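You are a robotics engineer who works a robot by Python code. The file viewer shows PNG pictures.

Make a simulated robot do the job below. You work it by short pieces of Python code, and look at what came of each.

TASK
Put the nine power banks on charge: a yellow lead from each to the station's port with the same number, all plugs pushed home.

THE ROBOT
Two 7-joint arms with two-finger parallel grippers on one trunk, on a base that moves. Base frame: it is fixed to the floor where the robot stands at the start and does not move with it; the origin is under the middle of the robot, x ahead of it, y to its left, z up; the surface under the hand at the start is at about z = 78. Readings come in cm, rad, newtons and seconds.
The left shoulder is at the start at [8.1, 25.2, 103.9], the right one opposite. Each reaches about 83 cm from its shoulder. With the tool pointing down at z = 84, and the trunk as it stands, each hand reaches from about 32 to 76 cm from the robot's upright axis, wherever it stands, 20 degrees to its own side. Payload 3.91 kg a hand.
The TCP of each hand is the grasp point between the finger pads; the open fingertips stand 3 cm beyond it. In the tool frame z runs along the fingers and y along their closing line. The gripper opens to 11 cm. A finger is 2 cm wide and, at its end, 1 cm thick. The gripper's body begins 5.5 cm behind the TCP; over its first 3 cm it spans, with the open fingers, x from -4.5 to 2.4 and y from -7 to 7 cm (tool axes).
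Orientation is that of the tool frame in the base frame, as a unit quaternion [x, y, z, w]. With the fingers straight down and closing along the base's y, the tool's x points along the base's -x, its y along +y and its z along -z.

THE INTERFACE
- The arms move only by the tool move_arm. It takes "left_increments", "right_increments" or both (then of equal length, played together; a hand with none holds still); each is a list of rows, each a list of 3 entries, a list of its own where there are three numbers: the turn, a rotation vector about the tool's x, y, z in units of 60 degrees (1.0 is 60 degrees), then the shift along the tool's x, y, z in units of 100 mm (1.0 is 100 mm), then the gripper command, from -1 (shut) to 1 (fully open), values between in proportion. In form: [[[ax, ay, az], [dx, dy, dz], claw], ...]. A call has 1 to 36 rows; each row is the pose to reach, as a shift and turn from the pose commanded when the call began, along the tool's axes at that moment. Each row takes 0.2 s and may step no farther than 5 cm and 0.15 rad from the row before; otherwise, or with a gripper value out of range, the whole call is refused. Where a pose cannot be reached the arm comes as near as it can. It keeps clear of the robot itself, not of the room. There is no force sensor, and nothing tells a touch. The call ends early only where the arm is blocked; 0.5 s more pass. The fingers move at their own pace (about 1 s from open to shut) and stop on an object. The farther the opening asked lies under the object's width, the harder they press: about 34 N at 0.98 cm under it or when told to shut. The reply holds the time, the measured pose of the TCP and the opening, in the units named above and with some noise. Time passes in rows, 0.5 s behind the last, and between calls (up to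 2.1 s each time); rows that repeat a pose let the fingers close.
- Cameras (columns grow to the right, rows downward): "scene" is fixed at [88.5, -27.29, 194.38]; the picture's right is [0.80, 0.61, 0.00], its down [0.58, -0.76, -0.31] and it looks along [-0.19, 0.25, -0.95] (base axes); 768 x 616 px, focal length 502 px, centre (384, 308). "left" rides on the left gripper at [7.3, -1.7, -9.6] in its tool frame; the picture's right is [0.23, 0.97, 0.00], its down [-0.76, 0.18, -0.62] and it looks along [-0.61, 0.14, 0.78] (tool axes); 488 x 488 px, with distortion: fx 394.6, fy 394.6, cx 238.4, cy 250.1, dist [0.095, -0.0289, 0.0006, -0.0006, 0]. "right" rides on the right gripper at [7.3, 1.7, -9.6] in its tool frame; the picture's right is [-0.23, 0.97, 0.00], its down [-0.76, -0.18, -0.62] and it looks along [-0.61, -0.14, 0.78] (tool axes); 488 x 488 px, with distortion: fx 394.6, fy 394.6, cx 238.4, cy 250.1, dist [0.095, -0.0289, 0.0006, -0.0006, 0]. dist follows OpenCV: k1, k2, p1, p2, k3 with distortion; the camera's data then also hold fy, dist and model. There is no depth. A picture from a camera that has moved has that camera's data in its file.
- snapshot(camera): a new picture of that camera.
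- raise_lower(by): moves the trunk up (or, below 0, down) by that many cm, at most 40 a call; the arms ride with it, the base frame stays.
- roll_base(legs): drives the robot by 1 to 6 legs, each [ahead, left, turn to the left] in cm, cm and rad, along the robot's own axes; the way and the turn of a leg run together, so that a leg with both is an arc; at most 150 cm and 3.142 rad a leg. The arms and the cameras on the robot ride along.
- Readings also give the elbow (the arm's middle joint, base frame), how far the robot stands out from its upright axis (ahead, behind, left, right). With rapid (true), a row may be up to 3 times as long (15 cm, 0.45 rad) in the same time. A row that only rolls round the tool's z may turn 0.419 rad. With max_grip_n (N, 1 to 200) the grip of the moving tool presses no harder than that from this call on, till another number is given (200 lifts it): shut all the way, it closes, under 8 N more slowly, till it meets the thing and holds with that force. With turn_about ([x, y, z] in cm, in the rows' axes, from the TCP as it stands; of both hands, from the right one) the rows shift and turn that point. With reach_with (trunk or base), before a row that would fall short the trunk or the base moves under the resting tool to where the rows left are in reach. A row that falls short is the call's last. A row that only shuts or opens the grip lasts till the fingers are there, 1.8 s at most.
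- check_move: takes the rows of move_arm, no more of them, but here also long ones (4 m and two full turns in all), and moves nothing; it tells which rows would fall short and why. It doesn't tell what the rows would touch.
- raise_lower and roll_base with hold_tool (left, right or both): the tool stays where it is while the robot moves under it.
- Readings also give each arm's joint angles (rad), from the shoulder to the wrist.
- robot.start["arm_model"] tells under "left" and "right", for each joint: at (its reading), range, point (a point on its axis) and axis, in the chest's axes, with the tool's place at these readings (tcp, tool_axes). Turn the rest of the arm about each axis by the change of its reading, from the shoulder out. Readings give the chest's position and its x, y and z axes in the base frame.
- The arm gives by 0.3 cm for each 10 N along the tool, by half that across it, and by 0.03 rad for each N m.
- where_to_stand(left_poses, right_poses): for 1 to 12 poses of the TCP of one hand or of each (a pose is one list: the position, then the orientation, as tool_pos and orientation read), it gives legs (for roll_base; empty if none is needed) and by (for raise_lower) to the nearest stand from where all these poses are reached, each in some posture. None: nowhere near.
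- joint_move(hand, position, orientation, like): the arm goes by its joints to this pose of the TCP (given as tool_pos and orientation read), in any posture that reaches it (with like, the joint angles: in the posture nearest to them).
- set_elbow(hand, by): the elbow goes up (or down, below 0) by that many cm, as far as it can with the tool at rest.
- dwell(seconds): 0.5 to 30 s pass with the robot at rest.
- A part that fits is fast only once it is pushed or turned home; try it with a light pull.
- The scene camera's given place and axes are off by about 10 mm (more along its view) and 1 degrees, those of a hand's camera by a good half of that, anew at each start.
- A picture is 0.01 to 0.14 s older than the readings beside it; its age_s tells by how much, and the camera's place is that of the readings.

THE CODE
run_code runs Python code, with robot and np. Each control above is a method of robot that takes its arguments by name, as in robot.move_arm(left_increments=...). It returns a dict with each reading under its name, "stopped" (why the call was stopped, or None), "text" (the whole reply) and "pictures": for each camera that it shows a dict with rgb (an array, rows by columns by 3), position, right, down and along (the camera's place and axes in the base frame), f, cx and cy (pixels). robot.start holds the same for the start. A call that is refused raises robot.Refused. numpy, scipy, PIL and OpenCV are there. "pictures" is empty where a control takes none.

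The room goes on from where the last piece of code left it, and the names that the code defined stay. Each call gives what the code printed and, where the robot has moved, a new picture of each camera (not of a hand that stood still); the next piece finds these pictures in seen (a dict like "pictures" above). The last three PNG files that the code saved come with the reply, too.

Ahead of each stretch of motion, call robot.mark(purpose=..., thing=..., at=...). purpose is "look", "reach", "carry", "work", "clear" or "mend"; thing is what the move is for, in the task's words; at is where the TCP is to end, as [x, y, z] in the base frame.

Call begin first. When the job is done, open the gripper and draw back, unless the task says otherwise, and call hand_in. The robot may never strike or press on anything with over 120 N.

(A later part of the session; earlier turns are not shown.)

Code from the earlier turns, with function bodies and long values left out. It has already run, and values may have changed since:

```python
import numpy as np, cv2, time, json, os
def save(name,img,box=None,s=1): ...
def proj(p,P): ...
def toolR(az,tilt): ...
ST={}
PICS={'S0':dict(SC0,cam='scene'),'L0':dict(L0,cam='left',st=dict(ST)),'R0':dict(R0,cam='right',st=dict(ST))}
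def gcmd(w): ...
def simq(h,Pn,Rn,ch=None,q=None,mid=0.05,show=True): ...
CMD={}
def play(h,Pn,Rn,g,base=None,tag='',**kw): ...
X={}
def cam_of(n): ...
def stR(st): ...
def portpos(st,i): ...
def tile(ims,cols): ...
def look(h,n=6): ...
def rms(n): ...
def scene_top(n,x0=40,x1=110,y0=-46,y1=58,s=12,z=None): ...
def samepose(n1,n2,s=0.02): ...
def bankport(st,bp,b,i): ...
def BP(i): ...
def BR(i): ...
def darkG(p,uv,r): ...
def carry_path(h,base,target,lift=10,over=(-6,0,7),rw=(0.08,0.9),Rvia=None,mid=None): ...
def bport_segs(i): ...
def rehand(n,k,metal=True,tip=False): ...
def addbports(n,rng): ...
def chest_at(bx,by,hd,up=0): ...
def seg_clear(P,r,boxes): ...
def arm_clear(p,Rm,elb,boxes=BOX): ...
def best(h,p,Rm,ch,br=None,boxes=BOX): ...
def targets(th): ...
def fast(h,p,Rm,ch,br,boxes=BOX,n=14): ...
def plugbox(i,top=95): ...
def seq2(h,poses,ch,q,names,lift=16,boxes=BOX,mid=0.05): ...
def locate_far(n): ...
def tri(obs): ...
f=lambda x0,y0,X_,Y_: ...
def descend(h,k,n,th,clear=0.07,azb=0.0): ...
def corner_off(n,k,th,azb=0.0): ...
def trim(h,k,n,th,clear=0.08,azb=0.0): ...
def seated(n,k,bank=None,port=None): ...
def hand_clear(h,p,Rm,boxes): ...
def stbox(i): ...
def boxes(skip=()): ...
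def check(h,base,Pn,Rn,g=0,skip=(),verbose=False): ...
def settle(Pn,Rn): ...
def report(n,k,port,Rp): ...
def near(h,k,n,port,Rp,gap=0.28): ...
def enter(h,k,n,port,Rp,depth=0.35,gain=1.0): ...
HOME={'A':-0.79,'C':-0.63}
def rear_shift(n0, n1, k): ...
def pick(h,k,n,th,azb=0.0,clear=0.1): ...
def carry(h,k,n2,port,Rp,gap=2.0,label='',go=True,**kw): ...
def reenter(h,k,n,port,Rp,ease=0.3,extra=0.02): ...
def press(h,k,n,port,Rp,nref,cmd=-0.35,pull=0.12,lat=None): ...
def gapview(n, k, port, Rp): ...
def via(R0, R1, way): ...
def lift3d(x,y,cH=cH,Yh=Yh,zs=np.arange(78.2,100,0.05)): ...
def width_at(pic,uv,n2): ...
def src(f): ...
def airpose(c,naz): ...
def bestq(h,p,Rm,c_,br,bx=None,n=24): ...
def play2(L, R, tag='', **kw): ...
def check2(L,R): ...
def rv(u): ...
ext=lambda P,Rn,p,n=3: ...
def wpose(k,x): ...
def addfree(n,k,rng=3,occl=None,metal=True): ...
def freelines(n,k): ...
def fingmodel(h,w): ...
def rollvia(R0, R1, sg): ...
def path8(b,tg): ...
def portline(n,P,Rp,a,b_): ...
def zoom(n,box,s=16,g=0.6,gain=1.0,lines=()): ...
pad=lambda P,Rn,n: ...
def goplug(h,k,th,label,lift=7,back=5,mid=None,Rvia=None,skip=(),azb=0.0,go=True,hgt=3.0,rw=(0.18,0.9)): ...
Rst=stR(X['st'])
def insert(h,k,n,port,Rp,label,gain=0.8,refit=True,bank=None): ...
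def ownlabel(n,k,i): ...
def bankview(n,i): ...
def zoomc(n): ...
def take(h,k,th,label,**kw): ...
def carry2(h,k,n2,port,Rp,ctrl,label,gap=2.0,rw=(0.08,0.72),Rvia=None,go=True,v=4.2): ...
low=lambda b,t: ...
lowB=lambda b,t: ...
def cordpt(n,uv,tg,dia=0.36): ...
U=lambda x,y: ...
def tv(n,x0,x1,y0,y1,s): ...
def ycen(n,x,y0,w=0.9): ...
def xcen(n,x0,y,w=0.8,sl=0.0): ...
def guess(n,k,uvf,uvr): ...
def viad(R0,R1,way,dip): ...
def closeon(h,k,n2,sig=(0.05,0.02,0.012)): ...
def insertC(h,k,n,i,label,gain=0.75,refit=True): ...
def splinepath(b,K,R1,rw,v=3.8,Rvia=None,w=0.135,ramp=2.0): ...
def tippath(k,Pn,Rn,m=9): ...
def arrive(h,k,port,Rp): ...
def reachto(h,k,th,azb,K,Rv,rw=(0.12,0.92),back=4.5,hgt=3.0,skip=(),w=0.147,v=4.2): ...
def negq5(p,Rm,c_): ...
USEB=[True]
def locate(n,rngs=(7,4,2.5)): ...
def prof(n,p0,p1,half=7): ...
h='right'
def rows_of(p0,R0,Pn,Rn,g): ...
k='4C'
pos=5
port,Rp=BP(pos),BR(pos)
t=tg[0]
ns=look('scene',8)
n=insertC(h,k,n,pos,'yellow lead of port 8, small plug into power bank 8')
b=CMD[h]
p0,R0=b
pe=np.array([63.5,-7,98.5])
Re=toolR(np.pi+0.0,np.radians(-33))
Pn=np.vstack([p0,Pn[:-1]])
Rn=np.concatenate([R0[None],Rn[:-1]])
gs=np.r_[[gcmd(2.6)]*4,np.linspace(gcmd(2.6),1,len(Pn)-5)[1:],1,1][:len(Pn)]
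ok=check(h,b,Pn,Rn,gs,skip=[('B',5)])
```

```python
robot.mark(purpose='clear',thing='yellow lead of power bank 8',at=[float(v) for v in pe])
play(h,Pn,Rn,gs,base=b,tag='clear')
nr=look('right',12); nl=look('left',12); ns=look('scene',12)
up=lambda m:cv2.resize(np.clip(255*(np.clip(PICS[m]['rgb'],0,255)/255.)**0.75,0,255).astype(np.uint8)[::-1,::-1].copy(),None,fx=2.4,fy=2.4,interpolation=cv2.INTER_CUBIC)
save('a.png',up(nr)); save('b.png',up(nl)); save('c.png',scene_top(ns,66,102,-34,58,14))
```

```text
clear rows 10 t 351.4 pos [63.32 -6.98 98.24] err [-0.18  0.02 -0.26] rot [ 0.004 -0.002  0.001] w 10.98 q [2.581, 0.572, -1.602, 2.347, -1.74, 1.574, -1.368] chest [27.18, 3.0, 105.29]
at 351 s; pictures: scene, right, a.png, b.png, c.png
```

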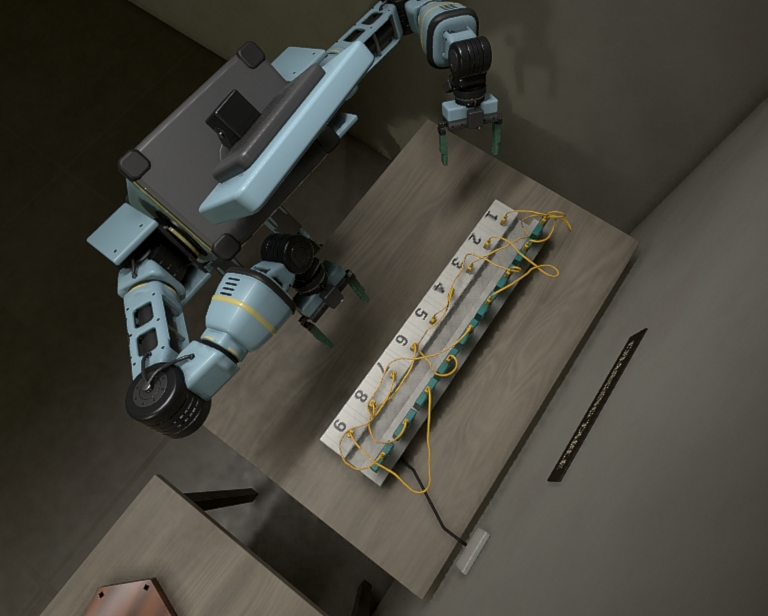

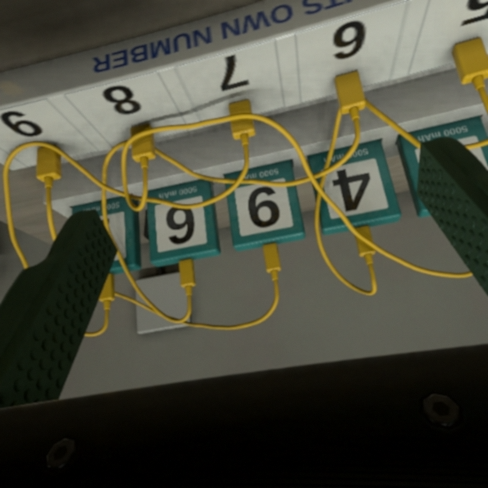

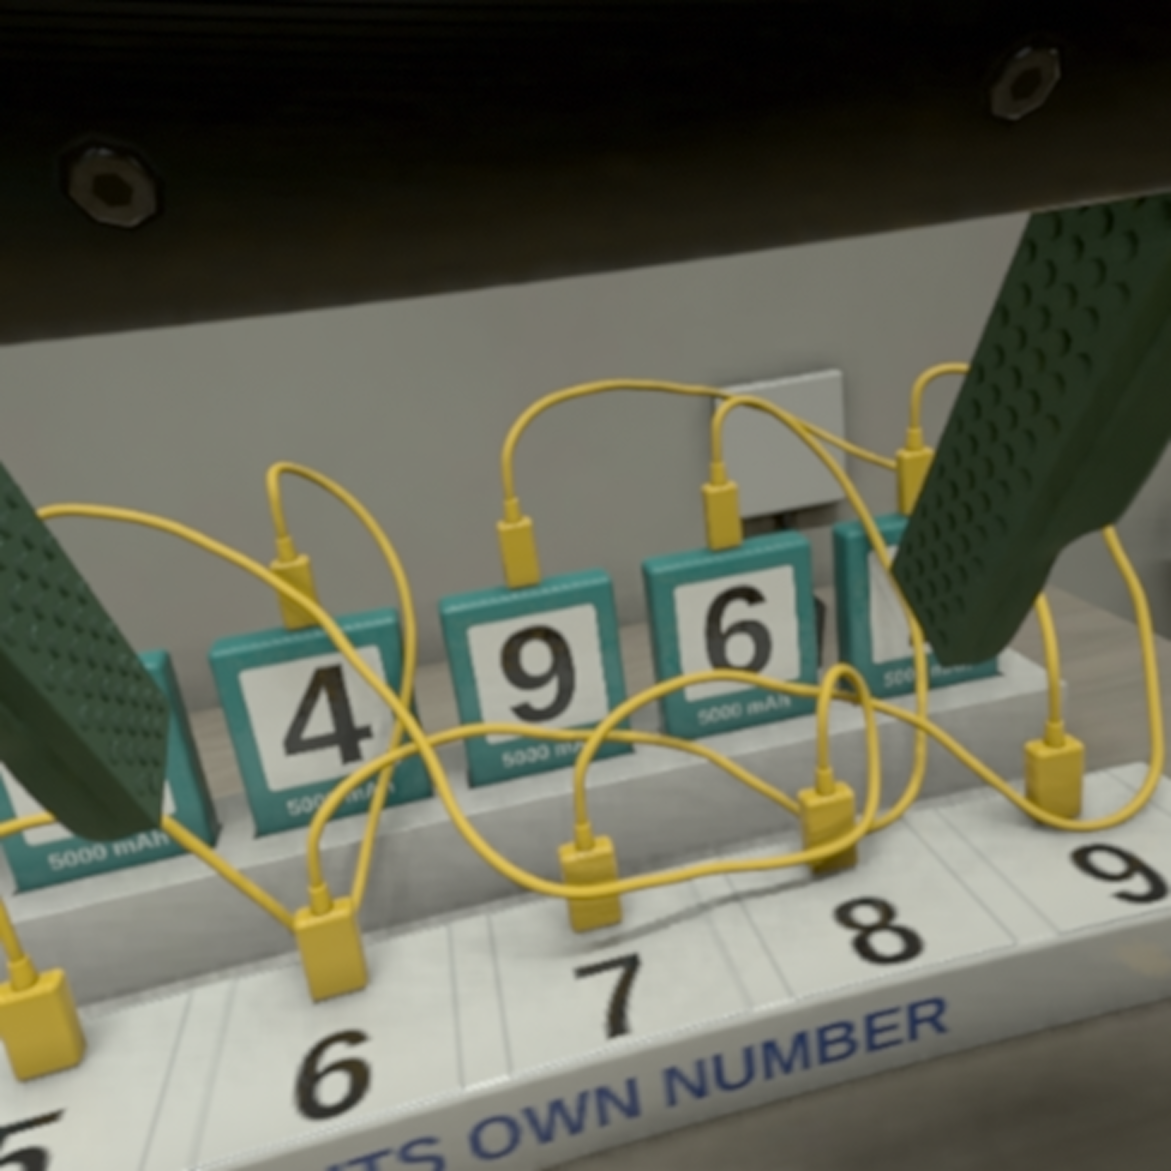

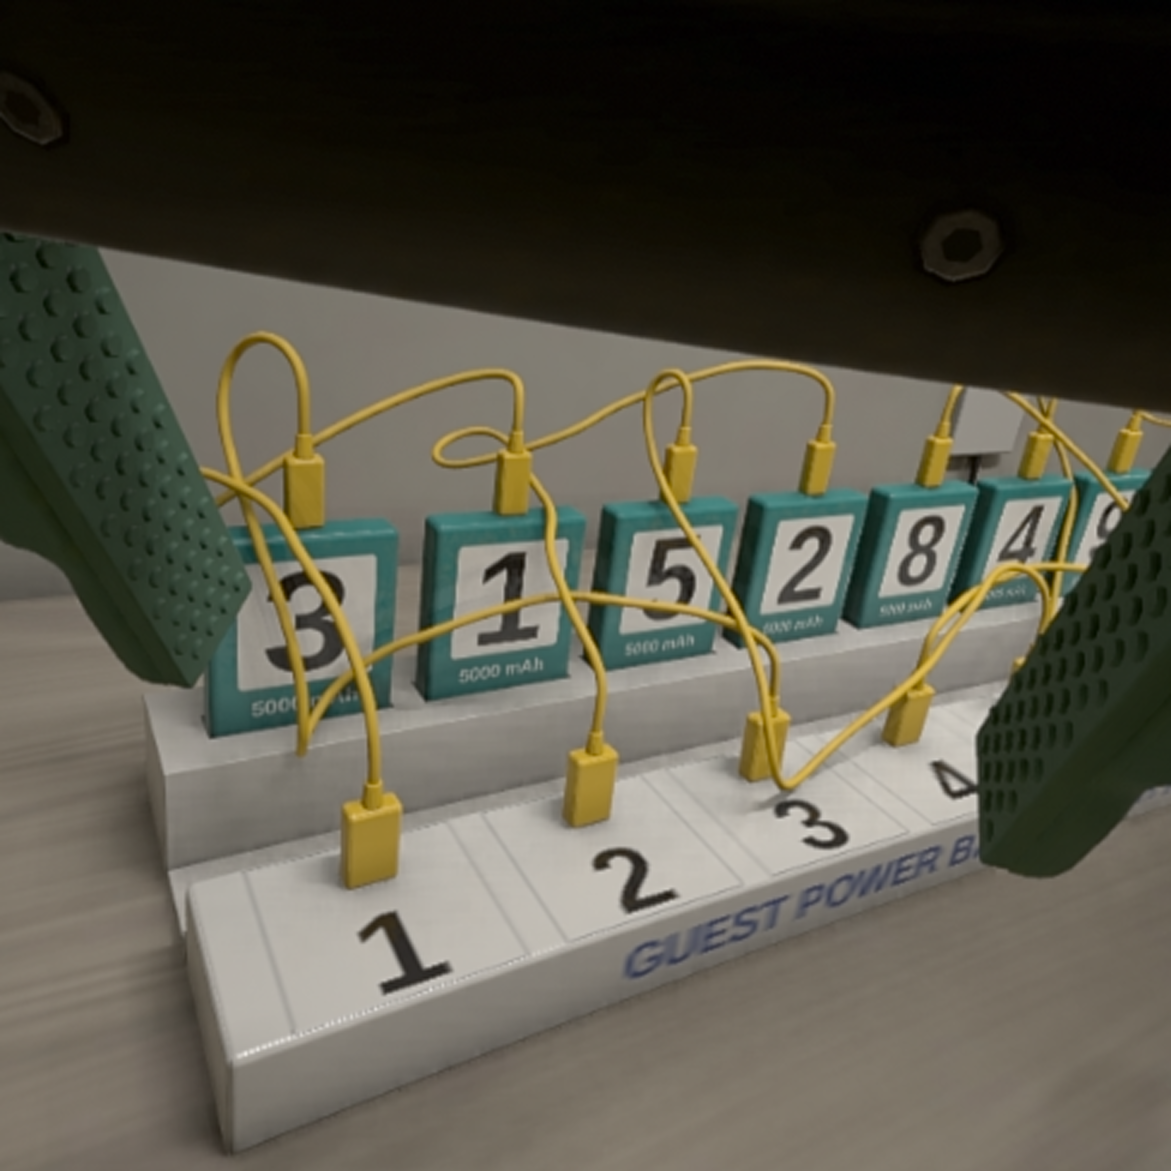

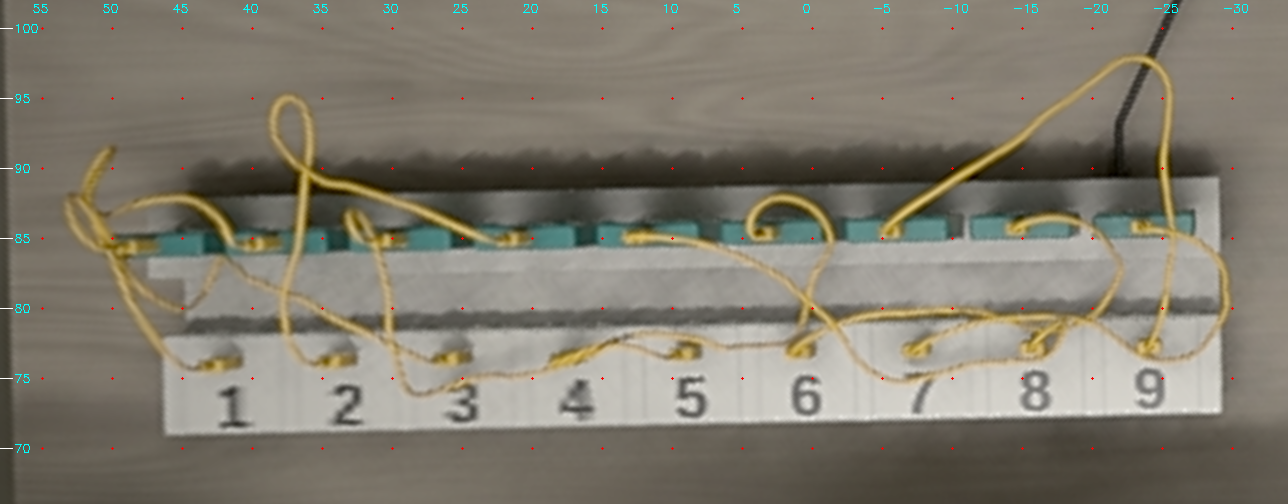

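```python
USEB[0]=False
def seatbox(c,Rp,kind):
    L,W,T=X['d'+kind]; z0=X['m'+kind][0]+HOME[kind]
    P=np.array([[-T/2,-W/2,z0],[-T/2,W/2,z0],[-T/2,W/2,z0+L],[-T/2,-W/2,z0+L],[-T/2,-W/2,z0]])
    return c+P@Rp.T
def crop(m,c,Rp,kind,txt):
    uv=proj(cam_of(m),seatbox(c,Rp,kind)); cx,cy=uv[:4].mean(0); r=30
    if not(5<cx<483 and 5<cy<483): return None
    im=np.clip(255*(np.clip(PICS[m]['rgb'],0,255)/255.)**0.75,0,255).astype(np.uint8); s=4
    M=np.array([[-s,0,s*(cx+r)],[0,-s,s*(cy+r)]]); o=cv2.warpAffine(im,M,(2*r*s,2*r*s),flags=cv2.INTER_CUBIC)
    q=np.c_[uv,np.ones(len(uv))]@M.T; cv2.polylines(o,[np.round(q*16).astype(np.int32)],False,(255,0,0),1,cv2.LINE_AA,4)
    cv2.putText(o,txt,(4,18),0,0.6,(0,255,255),2); return o
for m in(nr,nl): print(m,locate(m,rngs=(9,6,4,2.5)),rms(m))
num=[3,1,5,2,8,4,9,6,7]
A=[crop(nl if i<=4 else nr,portpos(X['st'],i),Rst,'A','port %d'%i) for i in range(1,10)]
C=[crop(nl if i<=5 else nr,BP(i),BR(i),'C','bank %d'%num[i-1]) for i in range(1,10)]
save('a.png',tile([a for a in A if a is not None],5)); save('b.png',tile([a for a in C if a is not None],5))
print(ST['left_width'],ST['right_width'])
```

```text
R82 ([0, 92, 0, 26, 29, 30, 11], None) {'rd': 1.08, 'cell': 0.57, 'lab6': 0.12, 'lab7': 0.74, 'lab8': 0.34, 'lab9': 0.44}
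L99 ([0, 73, 21, 24, 19, 28, 24, 13, 3, 0, 0], None) {'rd': 0.9, 'cell': 0.57, 'lab1': 0.33, 'lab2': 0.18, 'lab3': 0.34, 'lab4': 0.12, 'lab5': 0.13, 'lab6': 0.12, 'lab7': 0.4}
10.97 10.98
at 351 s; pictures: a.png, b.png
```

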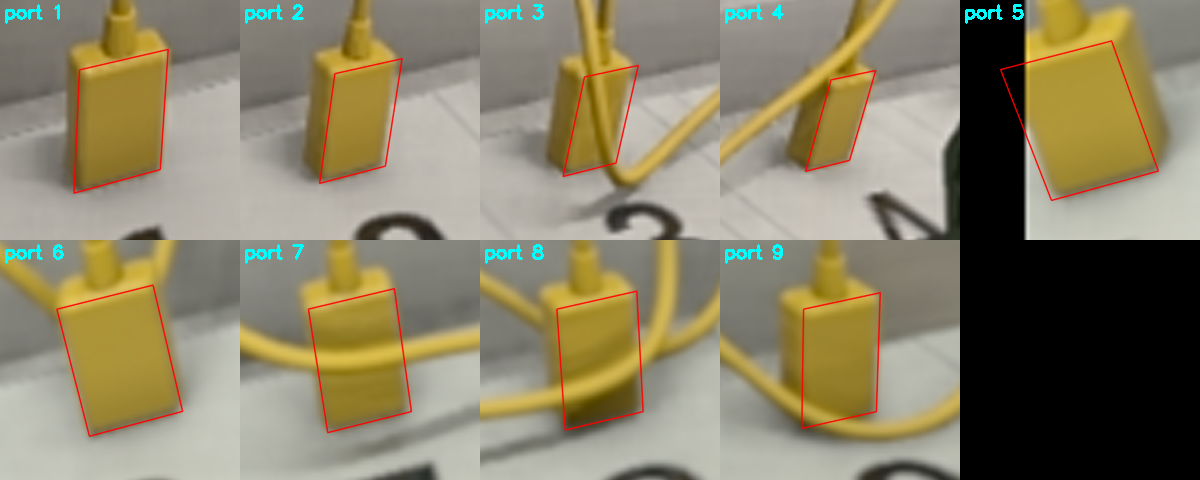

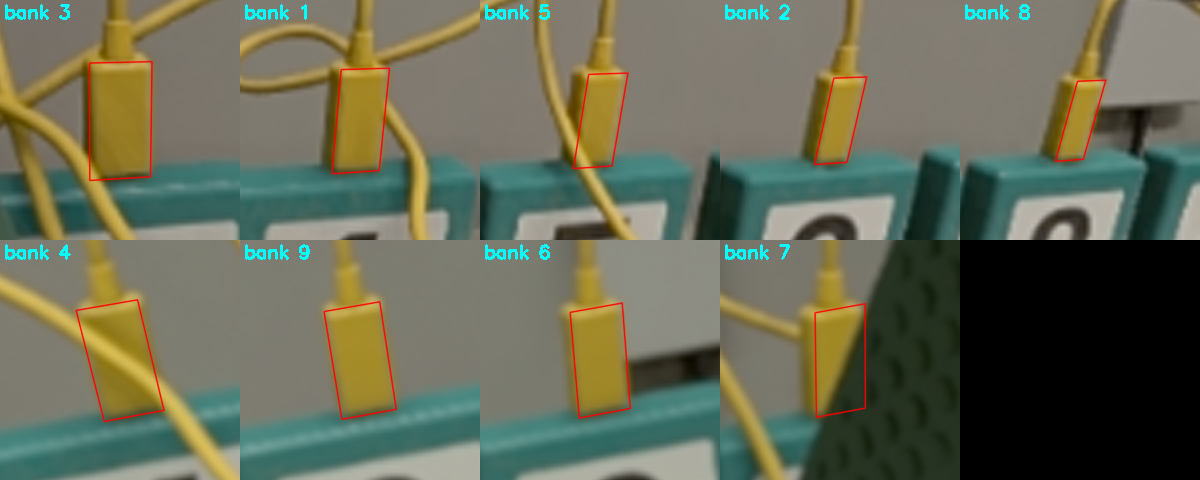

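Request:
hand_in()

```text
Handed in.
```

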